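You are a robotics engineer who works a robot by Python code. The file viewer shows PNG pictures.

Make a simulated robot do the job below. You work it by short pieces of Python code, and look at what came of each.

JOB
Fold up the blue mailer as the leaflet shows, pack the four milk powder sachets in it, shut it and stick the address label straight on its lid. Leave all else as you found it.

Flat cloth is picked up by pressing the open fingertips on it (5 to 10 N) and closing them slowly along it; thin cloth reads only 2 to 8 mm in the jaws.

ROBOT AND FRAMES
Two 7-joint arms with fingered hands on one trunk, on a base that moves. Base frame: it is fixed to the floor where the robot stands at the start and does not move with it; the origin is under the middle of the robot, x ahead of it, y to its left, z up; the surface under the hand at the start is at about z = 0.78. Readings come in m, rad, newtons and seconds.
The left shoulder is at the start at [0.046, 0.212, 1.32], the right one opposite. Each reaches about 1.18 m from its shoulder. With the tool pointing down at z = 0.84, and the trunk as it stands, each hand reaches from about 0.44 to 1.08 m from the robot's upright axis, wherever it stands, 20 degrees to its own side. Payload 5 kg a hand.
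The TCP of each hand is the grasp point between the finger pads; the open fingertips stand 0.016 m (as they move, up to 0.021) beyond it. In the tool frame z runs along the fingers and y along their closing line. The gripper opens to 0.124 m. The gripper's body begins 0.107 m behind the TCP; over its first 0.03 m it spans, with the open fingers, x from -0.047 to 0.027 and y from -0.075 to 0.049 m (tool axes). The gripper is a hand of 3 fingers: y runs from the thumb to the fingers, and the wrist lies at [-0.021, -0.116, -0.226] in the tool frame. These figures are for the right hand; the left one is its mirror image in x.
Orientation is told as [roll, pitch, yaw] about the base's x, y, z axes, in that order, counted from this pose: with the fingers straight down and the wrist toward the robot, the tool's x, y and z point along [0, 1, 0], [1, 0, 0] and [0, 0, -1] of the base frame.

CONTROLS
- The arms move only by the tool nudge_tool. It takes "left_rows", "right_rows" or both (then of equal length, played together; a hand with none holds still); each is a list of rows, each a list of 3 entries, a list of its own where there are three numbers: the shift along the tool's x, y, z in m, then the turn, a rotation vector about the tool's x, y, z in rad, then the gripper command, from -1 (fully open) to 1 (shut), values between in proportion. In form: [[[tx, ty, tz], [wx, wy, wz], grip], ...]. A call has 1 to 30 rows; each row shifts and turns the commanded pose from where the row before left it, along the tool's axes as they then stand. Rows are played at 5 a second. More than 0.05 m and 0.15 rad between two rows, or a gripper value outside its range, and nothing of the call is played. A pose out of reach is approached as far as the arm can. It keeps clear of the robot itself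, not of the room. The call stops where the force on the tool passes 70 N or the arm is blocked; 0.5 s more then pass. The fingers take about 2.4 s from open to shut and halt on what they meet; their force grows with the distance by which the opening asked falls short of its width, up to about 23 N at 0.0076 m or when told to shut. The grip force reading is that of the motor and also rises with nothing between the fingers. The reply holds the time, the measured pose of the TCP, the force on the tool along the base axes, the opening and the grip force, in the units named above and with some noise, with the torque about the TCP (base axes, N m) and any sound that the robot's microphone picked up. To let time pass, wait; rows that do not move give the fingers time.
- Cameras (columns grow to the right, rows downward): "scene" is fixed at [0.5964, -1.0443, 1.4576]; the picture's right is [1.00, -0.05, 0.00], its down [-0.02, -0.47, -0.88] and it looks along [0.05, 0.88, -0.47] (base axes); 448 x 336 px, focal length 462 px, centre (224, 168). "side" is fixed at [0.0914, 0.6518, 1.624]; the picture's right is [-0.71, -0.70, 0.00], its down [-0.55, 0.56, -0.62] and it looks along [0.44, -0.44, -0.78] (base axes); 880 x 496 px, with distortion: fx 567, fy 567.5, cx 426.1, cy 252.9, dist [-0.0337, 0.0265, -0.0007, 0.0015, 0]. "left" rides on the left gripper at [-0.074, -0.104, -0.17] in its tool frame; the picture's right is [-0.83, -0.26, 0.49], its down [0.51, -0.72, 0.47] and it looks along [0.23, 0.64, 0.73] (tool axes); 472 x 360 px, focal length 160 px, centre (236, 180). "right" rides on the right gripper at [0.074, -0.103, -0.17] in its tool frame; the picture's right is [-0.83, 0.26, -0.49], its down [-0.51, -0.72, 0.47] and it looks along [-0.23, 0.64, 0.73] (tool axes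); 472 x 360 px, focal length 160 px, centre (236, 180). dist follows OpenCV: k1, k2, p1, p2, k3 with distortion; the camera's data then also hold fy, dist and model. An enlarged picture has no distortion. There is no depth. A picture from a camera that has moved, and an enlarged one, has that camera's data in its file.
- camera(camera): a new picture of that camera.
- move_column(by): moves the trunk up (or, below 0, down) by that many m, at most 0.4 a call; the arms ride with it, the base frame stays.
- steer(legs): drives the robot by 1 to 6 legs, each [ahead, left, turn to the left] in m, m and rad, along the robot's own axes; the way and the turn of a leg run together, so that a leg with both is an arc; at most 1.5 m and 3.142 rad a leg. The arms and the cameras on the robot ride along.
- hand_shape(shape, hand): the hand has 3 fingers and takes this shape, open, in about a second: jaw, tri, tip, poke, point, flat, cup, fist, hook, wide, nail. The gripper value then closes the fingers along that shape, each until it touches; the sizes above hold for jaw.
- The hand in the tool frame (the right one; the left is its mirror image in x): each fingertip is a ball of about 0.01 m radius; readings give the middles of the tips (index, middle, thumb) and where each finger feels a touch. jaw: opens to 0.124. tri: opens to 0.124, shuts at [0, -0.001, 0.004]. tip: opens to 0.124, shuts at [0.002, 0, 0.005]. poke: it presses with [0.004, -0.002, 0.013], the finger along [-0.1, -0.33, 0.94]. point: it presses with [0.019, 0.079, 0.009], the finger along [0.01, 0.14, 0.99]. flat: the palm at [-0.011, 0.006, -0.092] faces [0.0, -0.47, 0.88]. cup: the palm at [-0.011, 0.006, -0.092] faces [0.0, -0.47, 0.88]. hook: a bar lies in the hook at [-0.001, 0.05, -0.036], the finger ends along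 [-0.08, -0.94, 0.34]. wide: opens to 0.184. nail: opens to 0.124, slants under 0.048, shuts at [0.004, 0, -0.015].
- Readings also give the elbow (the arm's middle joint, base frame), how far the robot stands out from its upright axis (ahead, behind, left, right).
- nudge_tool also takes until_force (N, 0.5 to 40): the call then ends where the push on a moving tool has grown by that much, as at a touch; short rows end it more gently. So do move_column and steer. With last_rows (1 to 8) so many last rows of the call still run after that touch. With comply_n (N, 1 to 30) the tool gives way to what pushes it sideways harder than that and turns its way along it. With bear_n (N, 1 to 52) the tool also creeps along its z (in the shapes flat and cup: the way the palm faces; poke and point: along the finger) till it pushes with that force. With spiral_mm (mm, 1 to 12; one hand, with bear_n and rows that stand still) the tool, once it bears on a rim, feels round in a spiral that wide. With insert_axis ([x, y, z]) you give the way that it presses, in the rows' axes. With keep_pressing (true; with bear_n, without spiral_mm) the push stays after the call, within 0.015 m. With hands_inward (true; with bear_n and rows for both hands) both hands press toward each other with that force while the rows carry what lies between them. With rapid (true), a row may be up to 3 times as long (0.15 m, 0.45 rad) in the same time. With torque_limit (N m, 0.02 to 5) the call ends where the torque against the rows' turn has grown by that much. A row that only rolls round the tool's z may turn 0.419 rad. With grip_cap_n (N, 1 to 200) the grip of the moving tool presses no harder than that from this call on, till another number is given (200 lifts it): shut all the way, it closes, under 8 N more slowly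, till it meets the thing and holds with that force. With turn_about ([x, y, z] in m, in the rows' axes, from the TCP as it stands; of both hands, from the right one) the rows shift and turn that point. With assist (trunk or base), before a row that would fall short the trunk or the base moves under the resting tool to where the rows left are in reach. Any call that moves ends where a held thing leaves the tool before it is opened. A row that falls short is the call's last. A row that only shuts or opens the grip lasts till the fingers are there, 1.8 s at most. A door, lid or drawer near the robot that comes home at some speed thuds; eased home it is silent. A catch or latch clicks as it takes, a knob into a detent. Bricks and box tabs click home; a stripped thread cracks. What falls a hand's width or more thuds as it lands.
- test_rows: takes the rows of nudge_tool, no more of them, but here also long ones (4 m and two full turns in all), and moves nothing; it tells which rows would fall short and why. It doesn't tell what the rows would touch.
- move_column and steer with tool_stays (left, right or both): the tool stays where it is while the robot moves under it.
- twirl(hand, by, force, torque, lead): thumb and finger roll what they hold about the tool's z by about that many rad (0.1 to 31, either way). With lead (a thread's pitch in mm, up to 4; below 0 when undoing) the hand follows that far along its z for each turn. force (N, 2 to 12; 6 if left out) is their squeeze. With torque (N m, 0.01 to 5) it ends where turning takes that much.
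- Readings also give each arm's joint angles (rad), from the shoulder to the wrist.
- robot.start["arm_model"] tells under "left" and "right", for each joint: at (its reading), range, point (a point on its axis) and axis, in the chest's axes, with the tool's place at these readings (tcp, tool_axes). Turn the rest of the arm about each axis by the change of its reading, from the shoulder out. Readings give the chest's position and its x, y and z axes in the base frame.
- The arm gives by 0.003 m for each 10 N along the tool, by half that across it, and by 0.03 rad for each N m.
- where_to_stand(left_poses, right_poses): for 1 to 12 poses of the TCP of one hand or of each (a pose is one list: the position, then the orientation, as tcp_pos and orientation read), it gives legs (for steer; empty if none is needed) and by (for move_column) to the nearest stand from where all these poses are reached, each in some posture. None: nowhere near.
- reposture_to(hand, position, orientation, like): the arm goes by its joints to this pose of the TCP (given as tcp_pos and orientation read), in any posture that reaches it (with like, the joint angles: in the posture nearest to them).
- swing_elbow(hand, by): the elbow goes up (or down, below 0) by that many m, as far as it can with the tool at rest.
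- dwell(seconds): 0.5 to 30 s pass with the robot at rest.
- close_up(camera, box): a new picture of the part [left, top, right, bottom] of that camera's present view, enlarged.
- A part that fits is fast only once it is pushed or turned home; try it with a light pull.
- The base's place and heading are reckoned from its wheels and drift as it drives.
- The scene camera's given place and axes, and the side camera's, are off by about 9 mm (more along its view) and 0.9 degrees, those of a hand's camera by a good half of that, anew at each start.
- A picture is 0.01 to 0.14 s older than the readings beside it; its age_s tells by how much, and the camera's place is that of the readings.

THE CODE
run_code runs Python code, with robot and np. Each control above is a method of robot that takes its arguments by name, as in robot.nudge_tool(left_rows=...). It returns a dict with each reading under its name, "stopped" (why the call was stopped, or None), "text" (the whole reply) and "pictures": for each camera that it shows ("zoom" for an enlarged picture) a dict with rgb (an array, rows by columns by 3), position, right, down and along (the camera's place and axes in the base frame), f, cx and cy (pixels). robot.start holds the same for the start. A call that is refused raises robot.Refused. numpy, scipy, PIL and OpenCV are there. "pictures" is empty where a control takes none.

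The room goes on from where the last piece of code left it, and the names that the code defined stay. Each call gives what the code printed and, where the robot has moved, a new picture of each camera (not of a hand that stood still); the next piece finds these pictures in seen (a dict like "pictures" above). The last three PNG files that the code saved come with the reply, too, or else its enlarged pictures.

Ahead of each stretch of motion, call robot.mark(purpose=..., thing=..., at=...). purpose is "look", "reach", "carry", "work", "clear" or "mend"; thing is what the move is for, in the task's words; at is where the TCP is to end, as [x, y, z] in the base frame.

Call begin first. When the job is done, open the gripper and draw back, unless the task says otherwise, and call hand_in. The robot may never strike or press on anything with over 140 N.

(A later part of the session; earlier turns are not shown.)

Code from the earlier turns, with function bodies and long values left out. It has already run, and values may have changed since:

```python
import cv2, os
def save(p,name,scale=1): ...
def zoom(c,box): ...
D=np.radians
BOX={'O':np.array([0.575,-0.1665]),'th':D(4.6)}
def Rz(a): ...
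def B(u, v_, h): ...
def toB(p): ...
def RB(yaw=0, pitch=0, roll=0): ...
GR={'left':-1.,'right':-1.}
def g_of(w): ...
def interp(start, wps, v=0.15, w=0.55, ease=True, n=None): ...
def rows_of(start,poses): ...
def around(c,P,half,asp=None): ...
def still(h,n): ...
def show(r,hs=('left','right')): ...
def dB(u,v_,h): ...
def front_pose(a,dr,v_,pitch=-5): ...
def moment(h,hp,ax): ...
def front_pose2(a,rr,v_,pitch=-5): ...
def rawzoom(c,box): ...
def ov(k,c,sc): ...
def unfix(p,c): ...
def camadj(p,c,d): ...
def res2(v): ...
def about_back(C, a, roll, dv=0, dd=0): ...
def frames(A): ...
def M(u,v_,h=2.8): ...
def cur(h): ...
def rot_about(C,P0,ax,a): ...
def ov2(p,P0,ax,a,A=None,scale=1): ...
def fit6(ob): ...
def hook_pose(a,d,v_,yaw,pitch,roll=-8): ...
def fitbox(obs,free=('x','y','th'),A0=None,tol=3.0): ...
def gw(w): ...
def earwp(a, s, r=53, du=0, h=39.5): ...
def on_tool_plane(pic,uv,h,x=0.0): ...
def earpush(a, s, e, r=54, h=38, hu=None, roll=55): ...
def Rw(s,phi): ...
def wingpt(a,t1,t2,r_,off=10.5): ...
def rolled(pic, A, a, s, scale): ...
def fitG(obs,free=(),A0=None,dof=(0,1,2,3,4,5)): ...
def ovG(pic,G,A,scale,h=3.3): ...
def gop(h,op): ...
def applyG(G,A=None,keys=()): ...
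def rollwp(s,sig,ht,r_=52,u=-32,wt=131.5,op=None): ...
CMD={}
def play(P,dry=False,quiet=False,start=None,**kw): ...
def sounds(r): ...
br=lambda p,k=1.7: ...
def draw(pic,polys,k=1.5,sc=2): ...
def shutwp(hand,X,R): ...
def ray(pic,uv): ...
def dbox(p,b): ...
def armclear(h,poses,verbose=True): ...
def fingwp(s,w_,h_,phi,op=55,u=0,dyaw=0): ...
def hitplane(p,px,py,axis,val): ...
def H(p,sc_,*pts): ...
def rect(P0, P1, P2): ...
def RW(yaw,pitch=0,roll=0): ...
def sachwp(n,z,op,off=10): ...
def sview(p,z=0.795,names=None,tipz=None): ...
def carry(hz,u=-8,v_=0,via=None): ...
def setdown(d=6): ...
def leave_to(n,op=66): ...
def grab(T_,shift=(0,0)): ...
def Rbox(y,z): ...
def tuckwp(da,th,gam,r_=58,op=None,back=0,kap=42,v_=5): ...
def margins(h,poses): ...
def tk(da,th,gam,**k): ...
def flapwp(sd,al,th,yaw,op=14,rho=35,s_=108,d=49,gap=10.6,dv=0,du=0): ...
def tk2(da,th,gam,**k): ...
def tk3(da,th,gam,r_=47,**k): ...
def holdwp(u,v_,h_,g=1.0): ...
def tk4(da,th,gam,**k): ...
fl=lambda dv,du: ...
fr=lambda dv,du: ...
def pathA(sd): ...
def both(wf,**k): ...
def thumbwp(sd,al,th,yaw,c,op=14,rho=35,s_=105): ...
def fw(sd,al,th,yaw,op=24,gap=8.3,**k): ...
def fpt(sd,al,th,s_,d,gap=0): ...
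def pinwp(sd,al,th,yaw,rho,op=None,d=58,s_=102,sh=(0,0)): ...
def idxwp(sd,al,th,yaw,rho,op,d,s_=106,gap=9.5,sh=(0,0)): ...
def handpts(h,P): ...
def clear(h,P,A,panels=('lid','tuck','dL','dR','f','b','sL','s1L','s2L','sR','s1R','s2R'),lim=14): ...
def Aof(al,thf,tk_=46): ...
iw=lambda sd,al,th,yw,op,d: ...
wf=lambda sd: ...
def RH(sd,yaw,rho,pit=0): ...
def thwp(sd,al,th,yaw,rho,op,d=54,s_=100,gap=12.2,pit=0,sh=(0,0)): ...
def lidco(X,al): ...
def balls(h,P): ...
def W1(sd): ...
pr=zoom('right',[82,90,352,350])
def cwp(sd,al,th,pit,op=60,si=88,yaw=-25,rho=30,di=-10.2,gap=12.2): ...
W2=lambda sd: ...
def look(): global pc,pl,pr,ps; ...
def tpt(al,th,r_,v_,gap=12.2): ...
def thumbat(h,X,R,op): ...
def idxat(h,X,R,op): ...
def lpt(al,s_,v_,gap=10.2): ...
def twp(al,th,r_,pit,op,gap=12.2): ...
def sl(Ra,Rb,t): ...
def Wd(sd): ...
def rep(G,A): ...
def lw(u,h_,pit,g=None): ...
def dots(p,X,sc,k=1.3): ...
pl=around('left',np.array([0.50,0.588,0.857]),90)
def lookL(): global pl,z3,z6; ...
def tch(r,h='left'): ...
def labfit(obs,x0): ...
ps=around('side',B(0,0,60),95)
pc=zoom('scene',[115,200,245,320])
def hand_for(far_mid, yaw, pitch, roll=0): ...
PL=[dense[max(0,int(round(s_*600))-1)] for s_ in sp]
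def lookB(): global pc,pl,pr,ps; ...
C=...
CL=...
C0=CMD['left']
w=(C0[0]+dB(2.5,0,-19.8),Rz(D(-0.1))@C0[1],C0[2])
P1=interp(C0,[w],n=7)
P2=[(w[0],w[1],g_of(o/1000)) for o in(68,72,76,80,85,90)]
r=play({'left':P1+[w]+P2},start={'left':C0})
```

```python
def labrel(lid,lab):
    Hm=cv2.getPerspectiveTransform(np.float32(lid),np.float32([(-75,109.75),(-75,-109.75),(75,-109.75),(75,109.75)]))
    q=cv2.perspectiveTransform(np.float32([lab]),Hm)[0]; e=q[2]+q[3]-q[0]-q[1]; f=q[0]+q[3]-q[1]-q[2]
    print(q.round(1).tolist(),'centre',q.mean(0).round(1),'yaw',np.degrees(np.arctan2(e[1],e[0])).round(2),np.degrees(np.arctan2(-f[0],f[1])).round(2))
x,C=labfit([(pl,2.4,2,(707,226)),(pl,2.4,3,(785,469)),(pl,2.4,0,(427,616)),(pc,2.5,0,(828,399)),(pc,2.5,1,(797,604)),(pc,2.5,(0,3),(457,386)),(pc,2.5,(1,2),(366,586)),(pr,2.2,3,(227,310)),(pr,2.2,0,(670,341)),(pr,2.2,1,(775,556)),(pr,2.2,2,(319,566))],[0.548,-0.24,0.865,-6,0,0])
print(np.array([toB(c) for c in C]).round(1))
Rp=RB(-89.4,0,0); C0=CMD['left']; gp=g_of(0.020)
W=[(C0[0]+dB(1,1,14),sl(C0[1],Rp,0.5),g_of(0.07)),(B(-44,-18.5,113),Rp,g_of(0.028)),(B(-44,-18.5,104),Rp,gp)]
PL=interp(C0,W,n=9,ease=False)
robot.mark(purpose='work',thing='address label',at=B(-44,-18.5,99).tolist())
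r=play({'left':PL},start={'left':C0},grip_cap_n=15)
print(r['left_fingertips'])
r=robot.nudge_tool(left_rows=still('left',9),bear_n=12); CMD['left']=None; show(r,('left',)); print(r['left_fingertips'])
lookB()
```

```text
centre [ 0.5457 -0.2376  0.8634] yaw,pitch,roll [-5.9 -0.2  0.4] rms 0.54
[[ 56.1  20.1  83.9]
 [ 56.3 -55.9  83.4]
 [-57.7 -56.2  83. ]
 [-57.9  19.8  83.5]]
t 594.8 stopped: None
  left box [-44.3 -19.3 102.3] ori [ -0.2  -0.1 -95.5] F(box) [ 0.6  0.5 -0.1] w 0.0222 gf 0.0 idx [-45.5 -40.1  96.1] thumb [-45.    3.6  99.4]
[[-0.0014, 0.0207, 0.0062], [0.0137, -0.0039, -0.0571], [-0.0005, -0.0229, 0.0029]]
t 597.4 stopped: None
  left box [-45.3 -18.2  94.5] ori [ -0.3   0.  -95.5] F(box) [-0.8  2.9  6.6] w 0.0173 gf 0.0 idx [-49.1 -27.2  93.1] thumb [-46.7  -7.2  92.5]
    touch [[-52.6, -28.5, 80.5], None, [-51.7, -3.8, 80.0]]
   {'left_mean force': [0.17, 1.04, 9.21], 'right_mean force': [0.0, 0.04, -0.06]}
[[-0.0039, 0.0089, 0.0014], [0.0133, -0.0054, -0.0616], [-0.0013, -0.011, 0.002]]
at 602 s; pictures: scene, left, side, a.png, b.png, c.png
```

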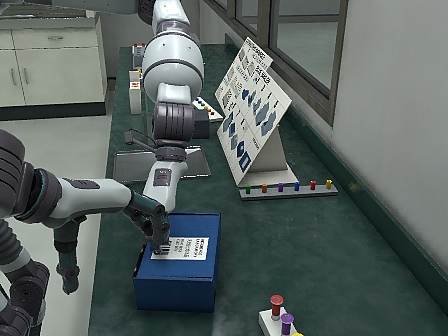

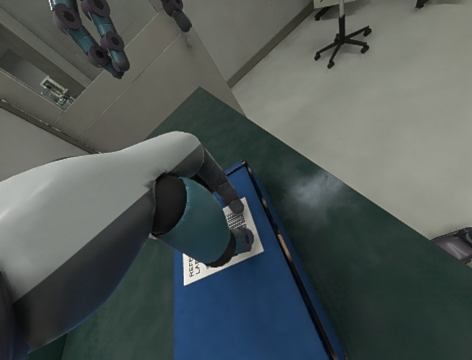

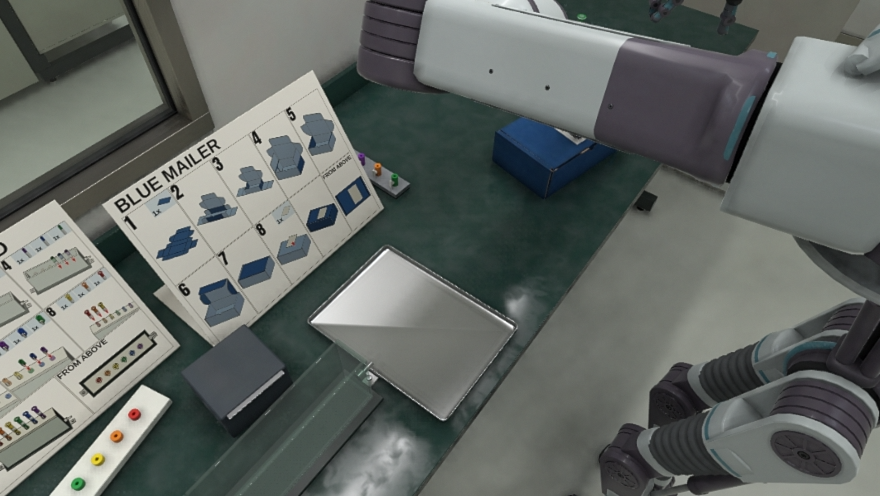

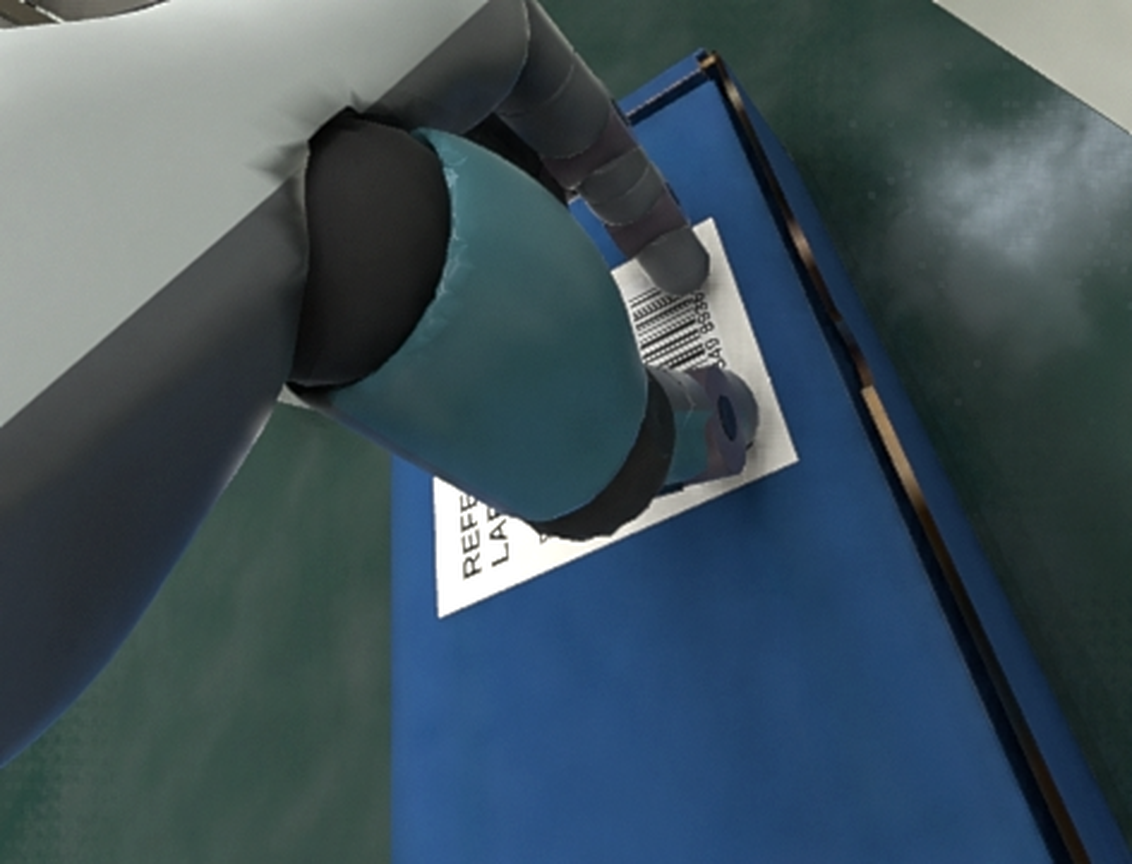

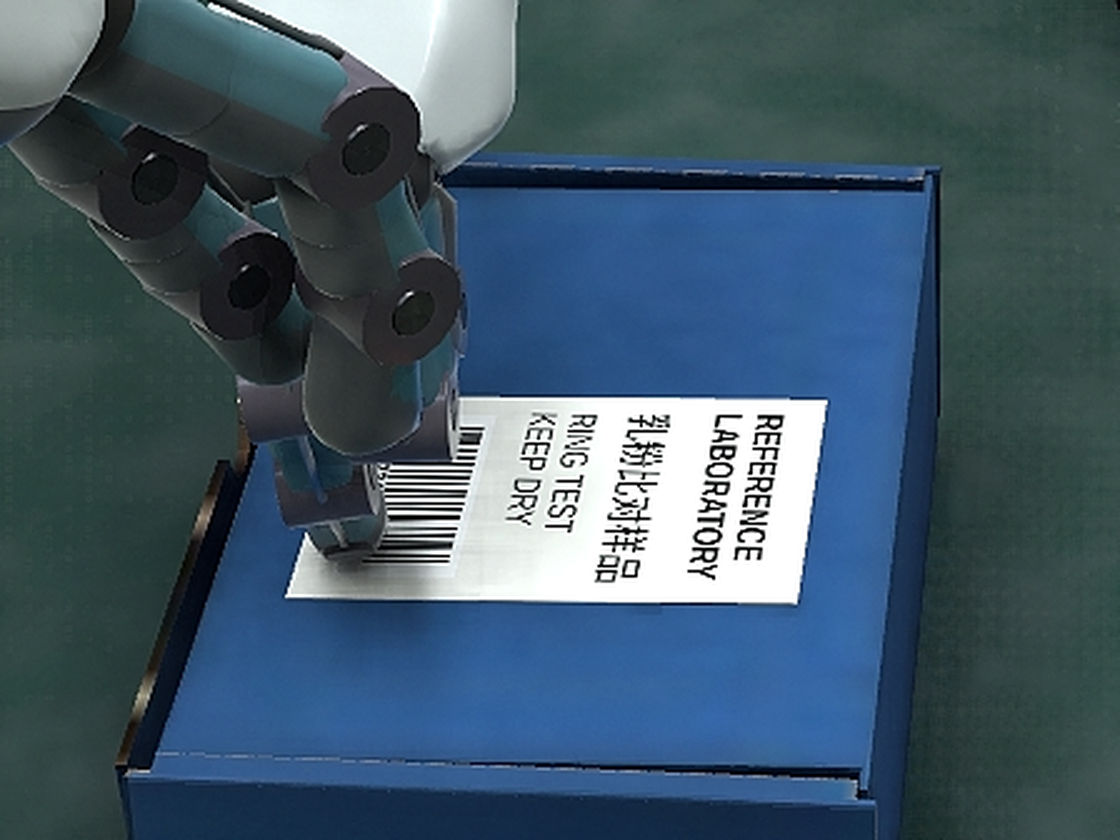

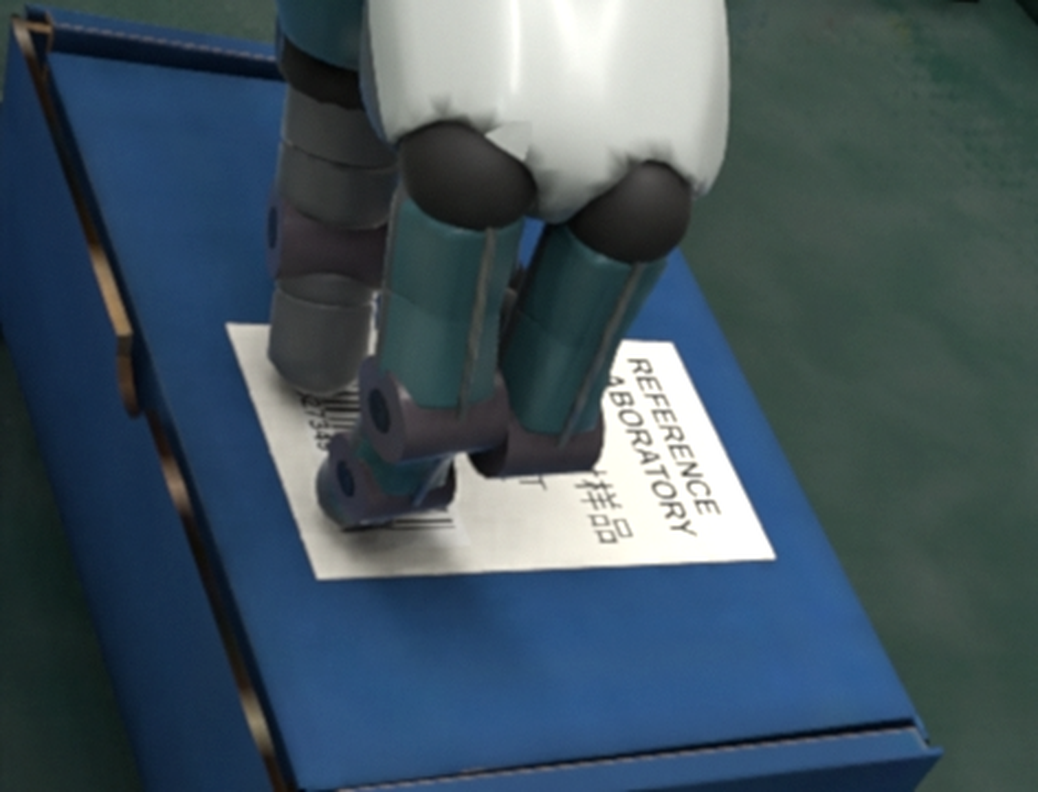

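```python
g=GR['left']
r=robot.nudge_tool(left_rows=[[[d_,0,0],[0,0,0],g] for d_ in(0.002,0.005,0.007,0.007,0.005)],bear_n=11); show(r,('left',)); print(r['left_fingertips'])
lookB()
```

```text
t 605.4 stopped: None
  left box [-21.8 -20.6  97.3] ori [ -0.3  -0.3 -95.5] F(box) [-3.3 -0.7 11.6] w 0.0184 gf 0.0 idx [-23.9 -40.   91.6] thumb [-21.8   0.7  93.2]
    touch [[-27.4, -42.2, 80.3], None, [-26.7, 5.3, 82.1]]
[[-0.0023, 0.0194, 0.0058], [0.013, -0.0037, -0.0562], [0.0003, -0.0213, 0.004]]
at 610 s; pictures: scene, left, side, a.png, b.png, c.png
```

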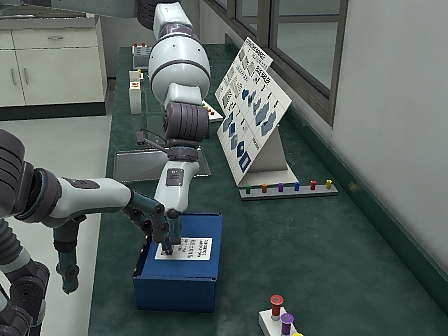

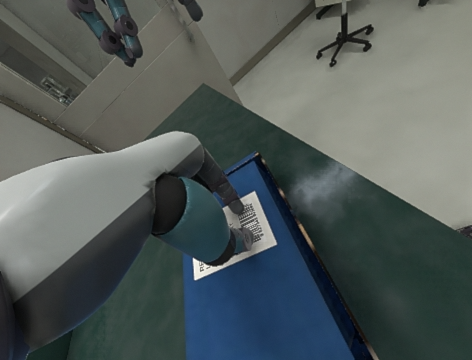

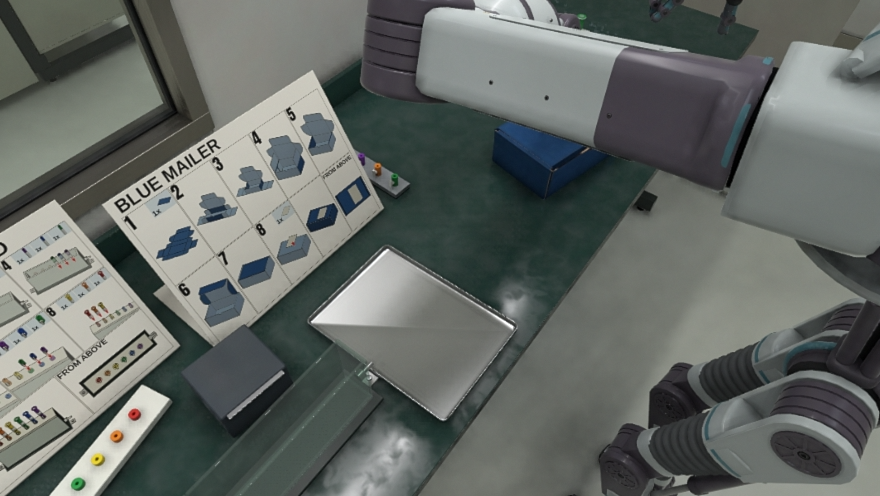

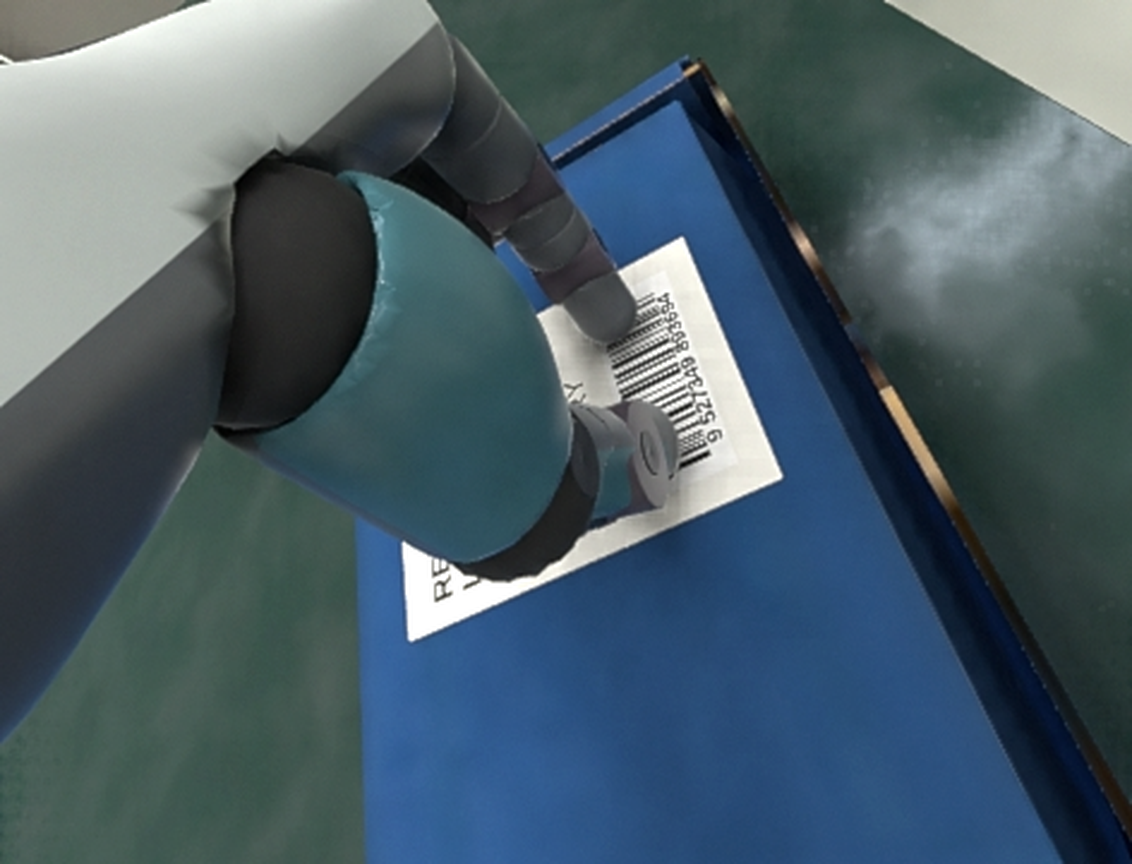

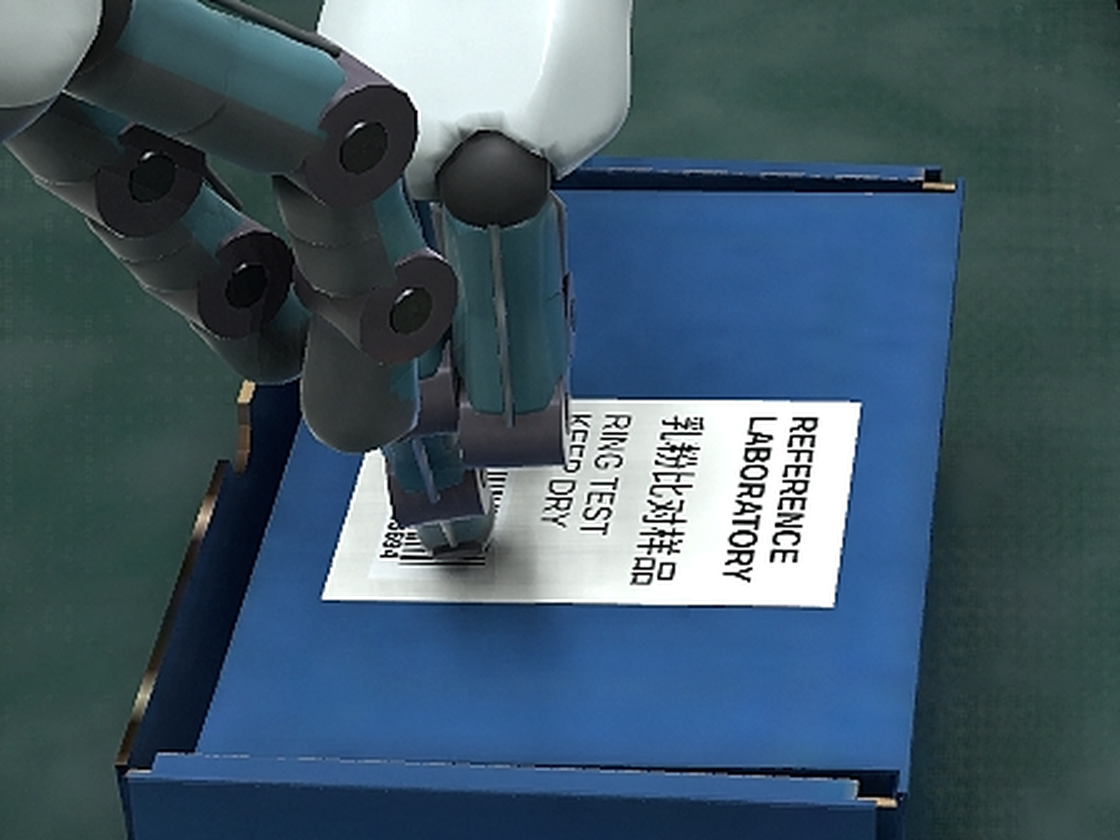

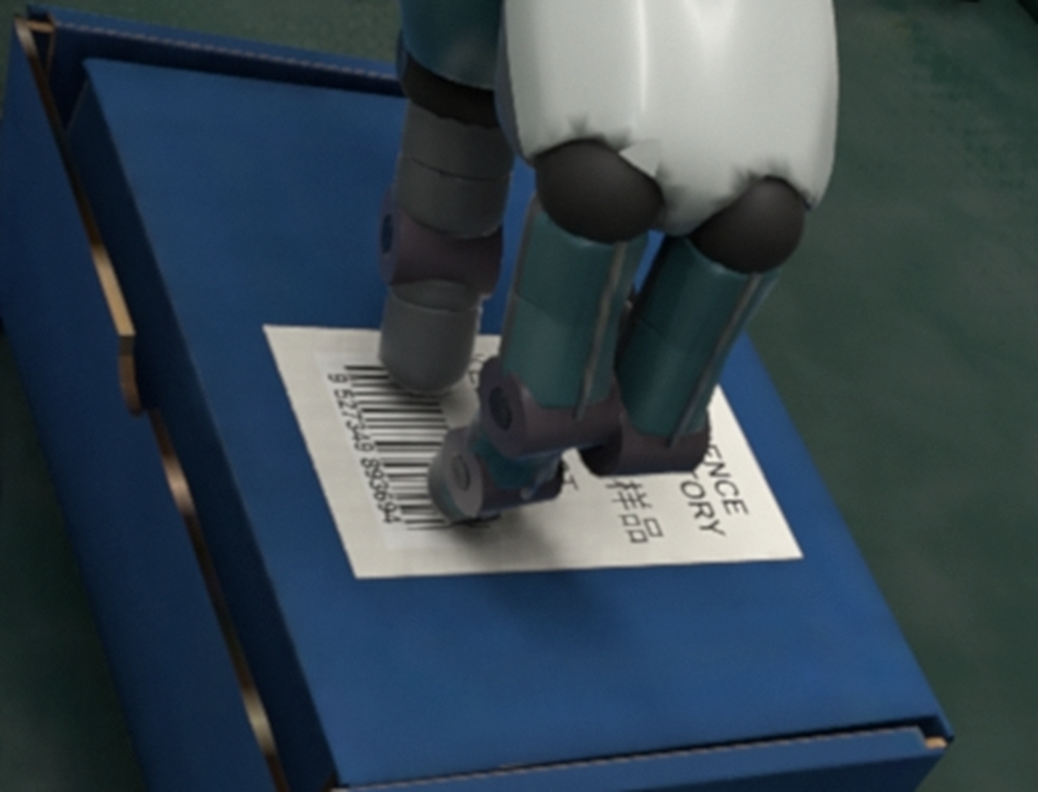

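```python
c0=cur('left'); print(toB(c0[0]).round(1))
W=[(B(-20,-19,108),Rp,gp),(B(15,-18.5,114),Rp,gp),(B(50,-18.5,110),Rp,gp),(B(52,-18.5,102),Rp,gp)]
PL=interp(c0,W,n=8)
robot.mark(purpose='work',thing='address label',at=B(-30,-18.5,97).tolist())
r=play({'left':PL},start={'left':c0})
r=robot.nudge_tool(left_rows=still('left',4)+[[[-d_,0,0],[0,0,0],GR['left']] for d_ in(0.003,0.007,0.01,0.011,0.011,0.011,0.011,0.009,0.006,0.003)],bear_n=14); CMD['left']=None; show(r,('left',))
lookB()
```

```text
[-21.3 -20.5  93.8]
t 613.1 stopped: None
  left box [ 55.1 -17.  100.9] ori [  0.1  -0.1 -95.4] F(box) [-0.4 -0.4 -0.2] w 0.0196 gf 0.0 idx [ 53.9 -37.   96.2] thumb [55.2  4.3 96.9]
t 616.8 stopped: None
  left box [-25.5 -18.8  98. ] ori [  0.3  -0.6 -95.3] F(box) [ 2.6 -0.3 10.7] w 0.021 gf 0.0 idx [-26.8 -38.8  93.5] thumb [-24.6   2.3  95.3]
    touch [[-31.7, -41.4, 81.3], None, [-30.0, 6.1, 81.7]]
at 621 s; pictures: scene, left, side, a.png, b.png, c.png
```

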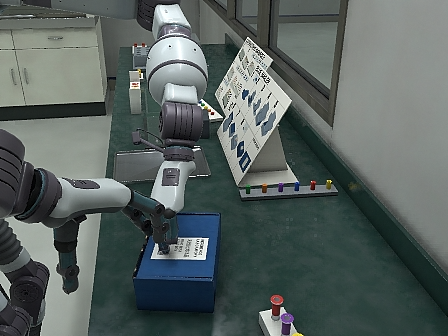

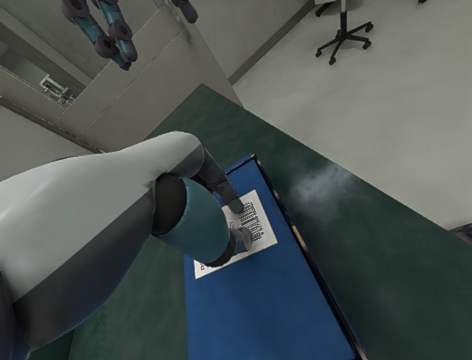

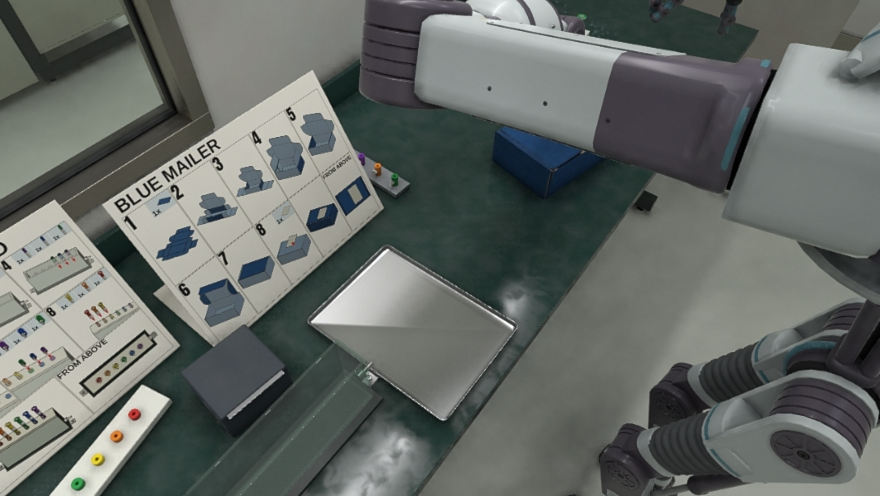

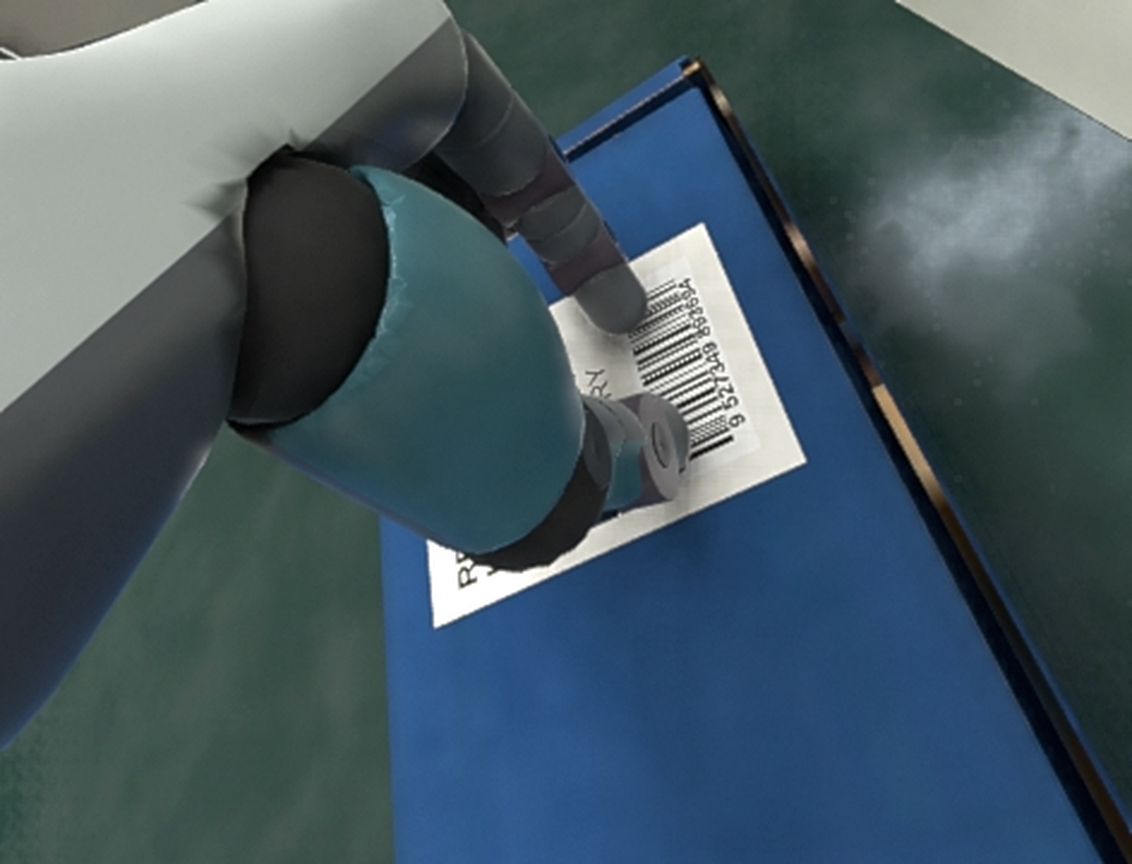

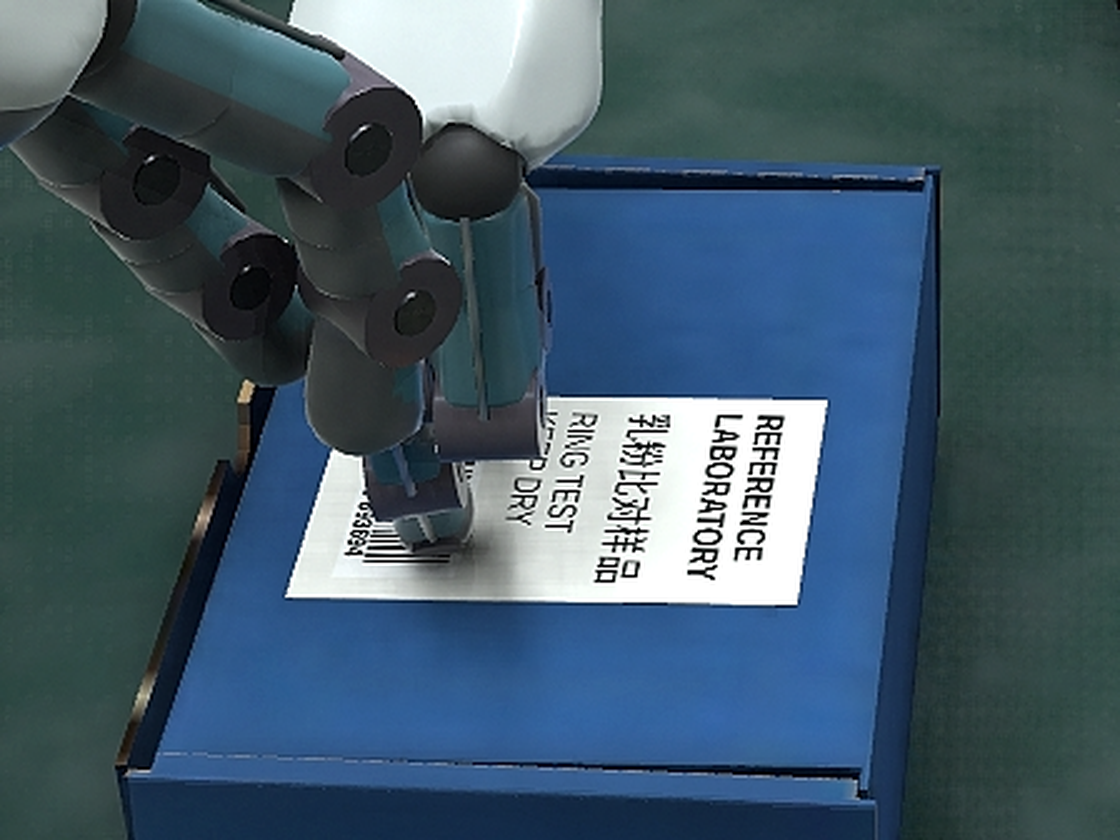

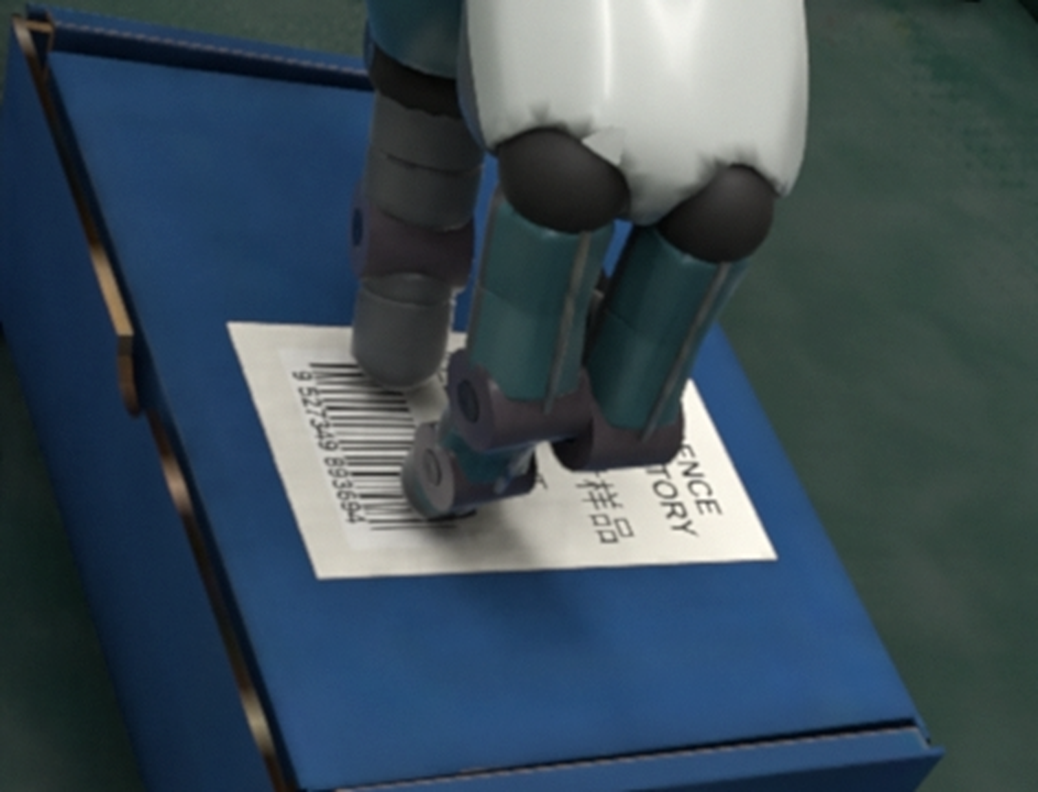

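```python
c0=cur('left')
W=[(c0[0]+[0,0,0.035],Rp,g_of(0.035)),(np.array([0.50,-0.15,0.99]),RW(-88),g_of(0.09)),(np.array([0.47,0.08,1.05]),RW(-70),-1),(np.array([0.46,0.24,1.06]),RW(-60),-1)]
PL=interp(c0,W,n=16); print(max(np.linalg.norm(x_[0]) for x_ in rows_of(c0,PL)))
robot.mark(purpose='clear',thing='blue mailer',at=PL[-1][0].tolist())
r=play({'left':PL},start={'left':c0})
ps=around('side',B(0,0,55),105); pr=around('right',B(0,-10,60),62); pc=zoom('scene',[115,200,245,320]); pl=around('left',B(0,0,60),45)
save(br(ps,1.2),'a.png',1.5); save(br(pr,1.3),'b.png',2.2); save(br(pc,1.2),'c.png',2.5)
```

```text
0.045984021915046566
t 626.2 stopped: None
  left box [-136.6  447.1  282.6] ori [ -0.1   0.6 -60.2] F(box) [ 0.2 -0.5  0.7] w 0.112 gf 0.1 idx [-95.7 390.3 278.7] thumb [-178.   504.9  280.8]
at 631 s; pictures: scene, left, side, a.png, b.png, c.png
```

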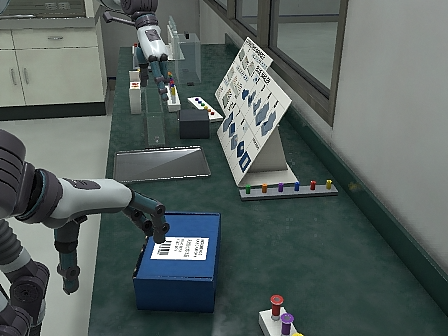

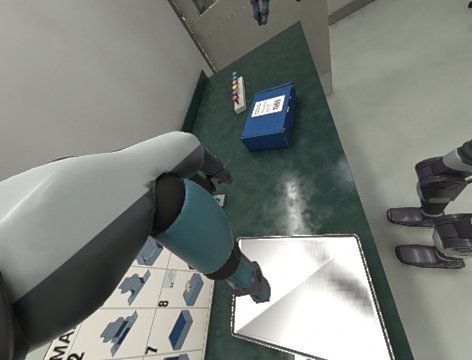

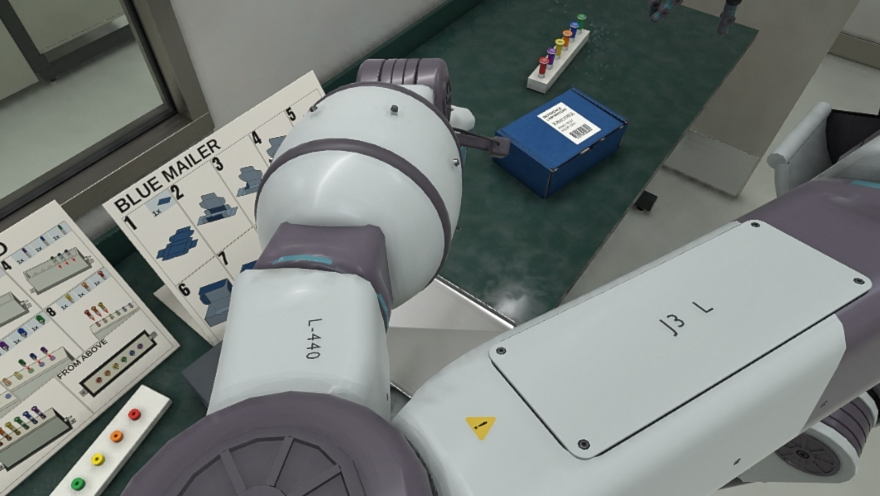

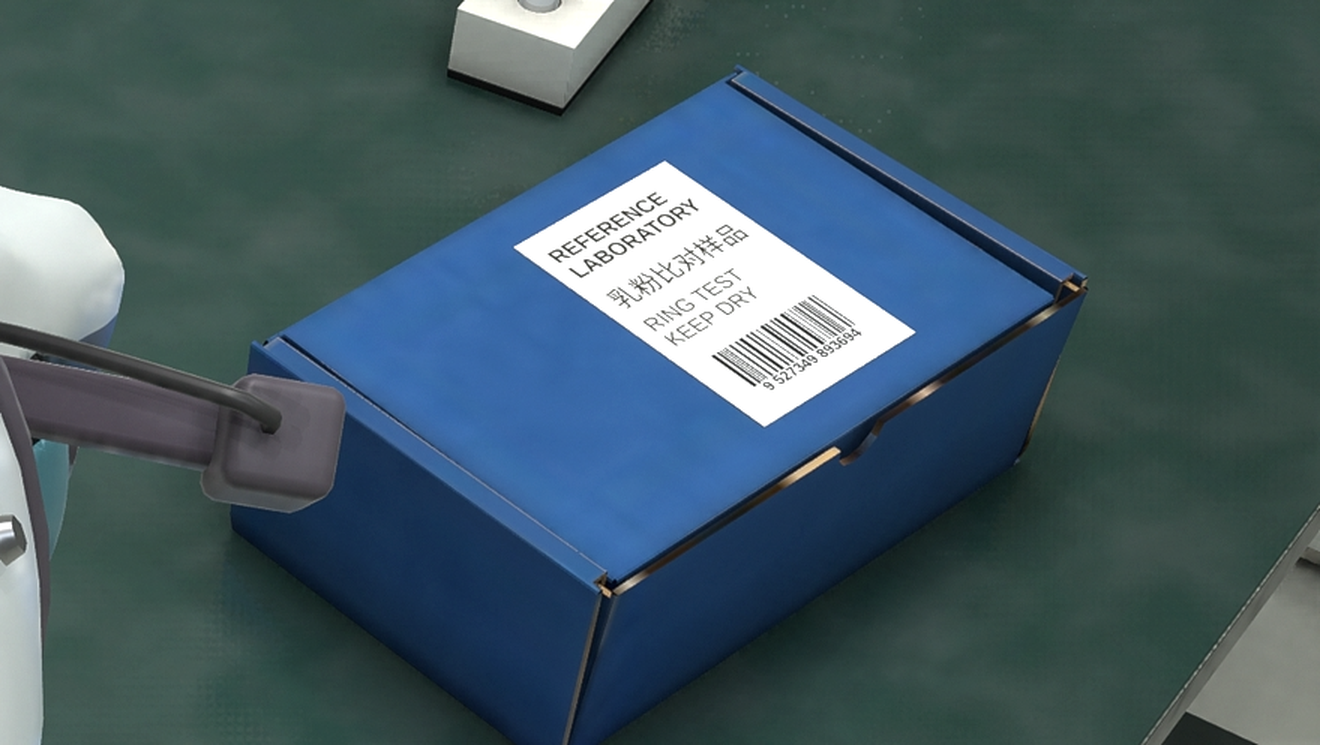

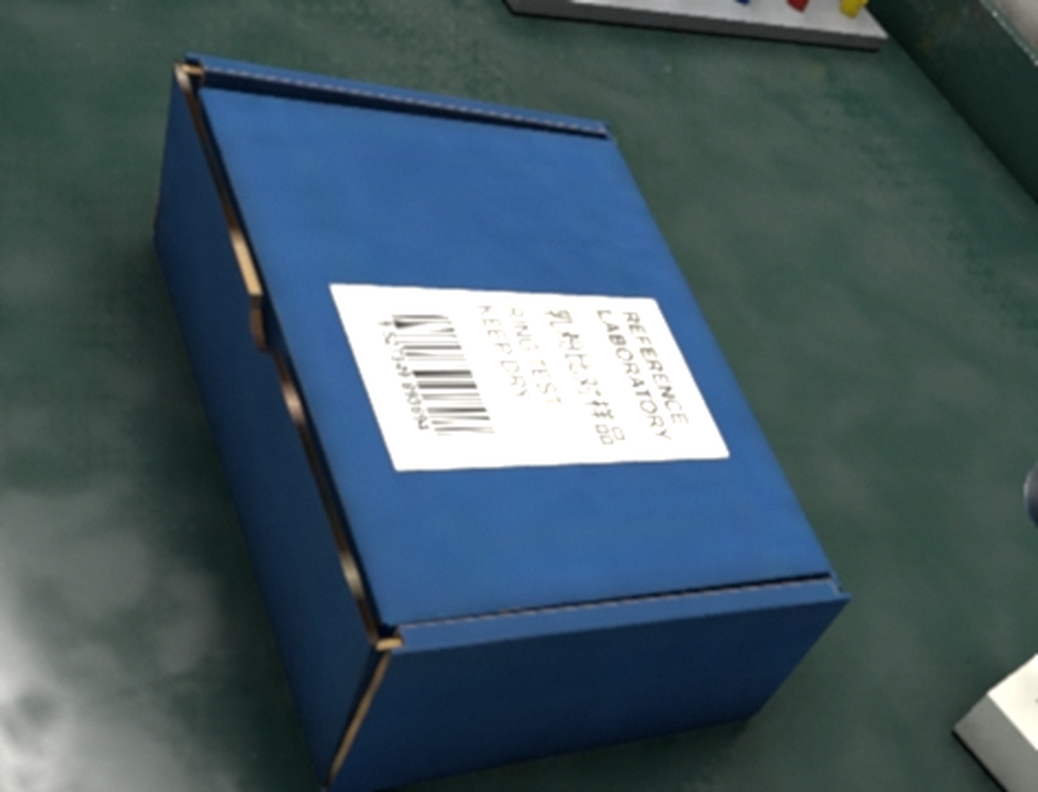

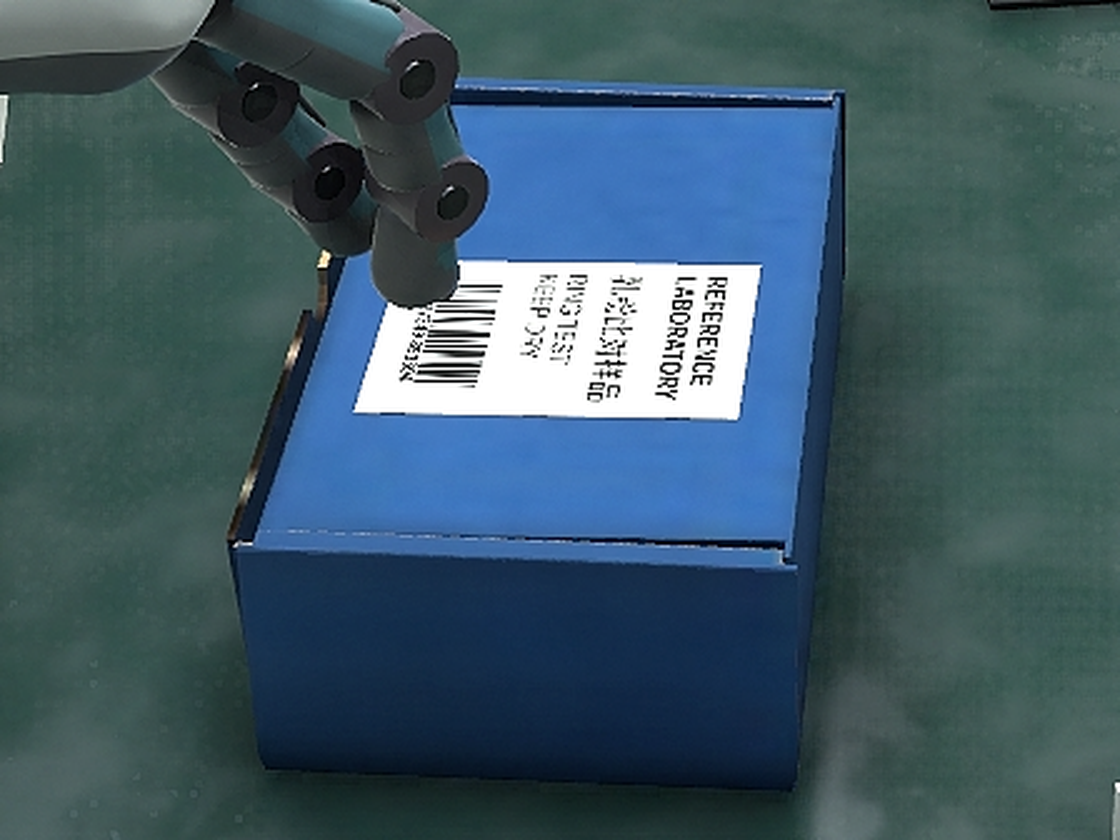

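```python
labrel([(613,578),(1056,302),(729,80),(284,335)],[(765,427),(916,333),(665,161),(513,247)])
a=robot.start['pictures']['scene']['rgb']; b=robot.camera(camera='scene')['pictures']['scene']['rgb']
save(np.hstack([a,b]),'a.png',2)
save(np.vstack([robot.start['pictures']['side']['rgb'],seen['side']['rgb']]),'b.png',1)
```

```text
[[-56.29999923706055, 16.399999618530273], [-56.0, -59.599998474121094], [58.5, -58.900001525878906], [59.20000076293945, 16.100000381469727]] centre [  1.3 -21.5] yaw 0.1 -0.14
at 633 s; pictures: a.png, b.png
```

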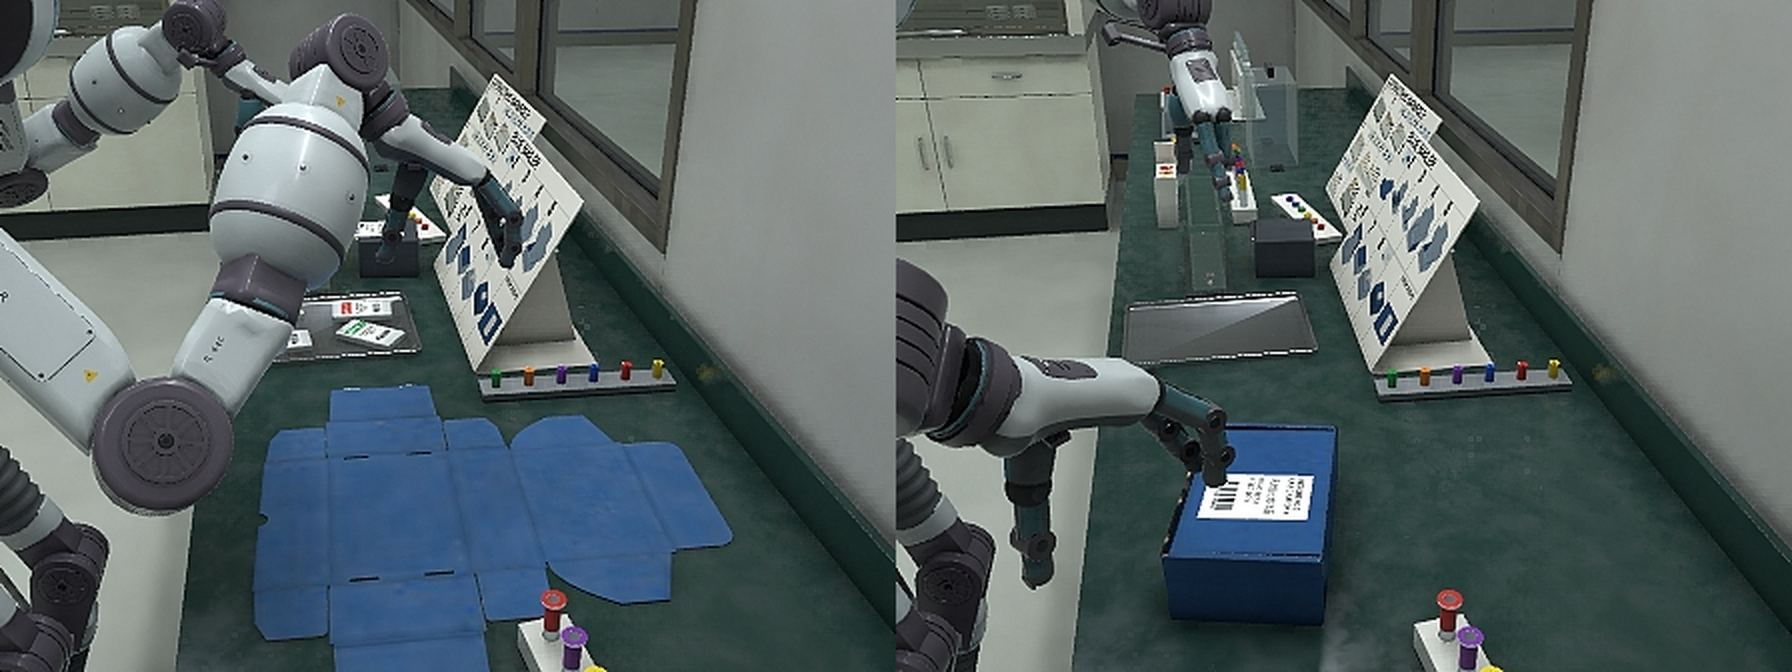

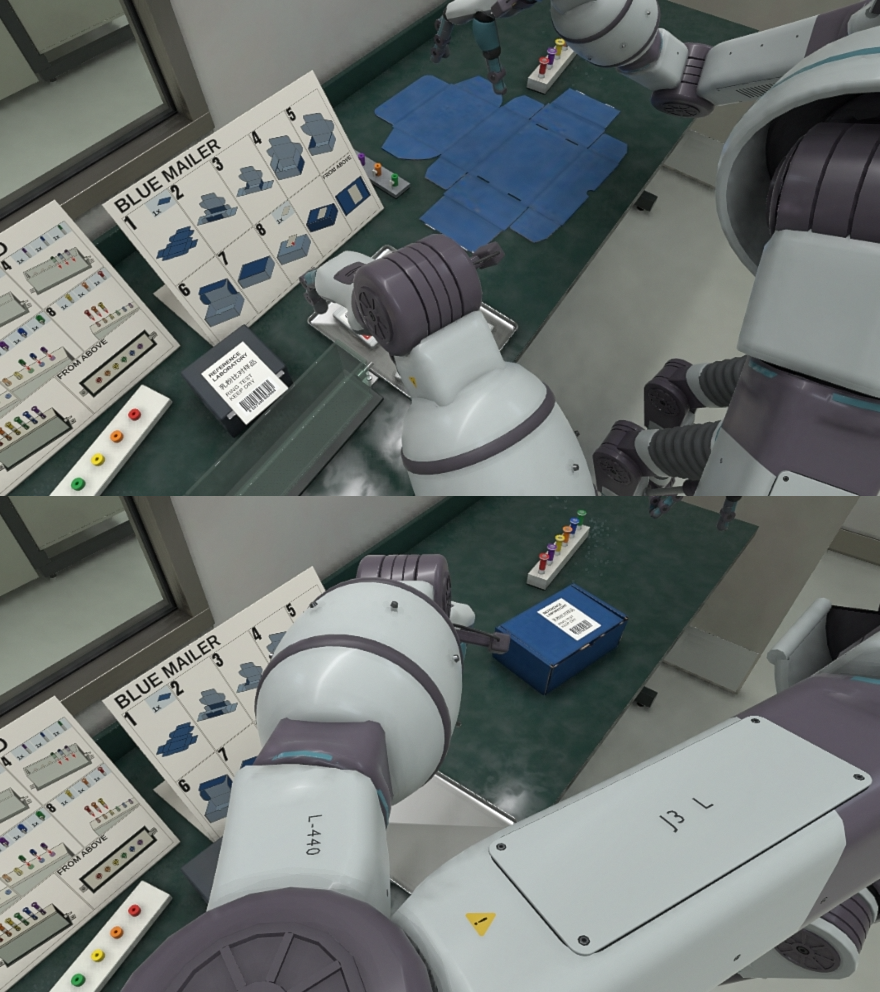

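Request:
hand_in()

```text
Handed in.
```

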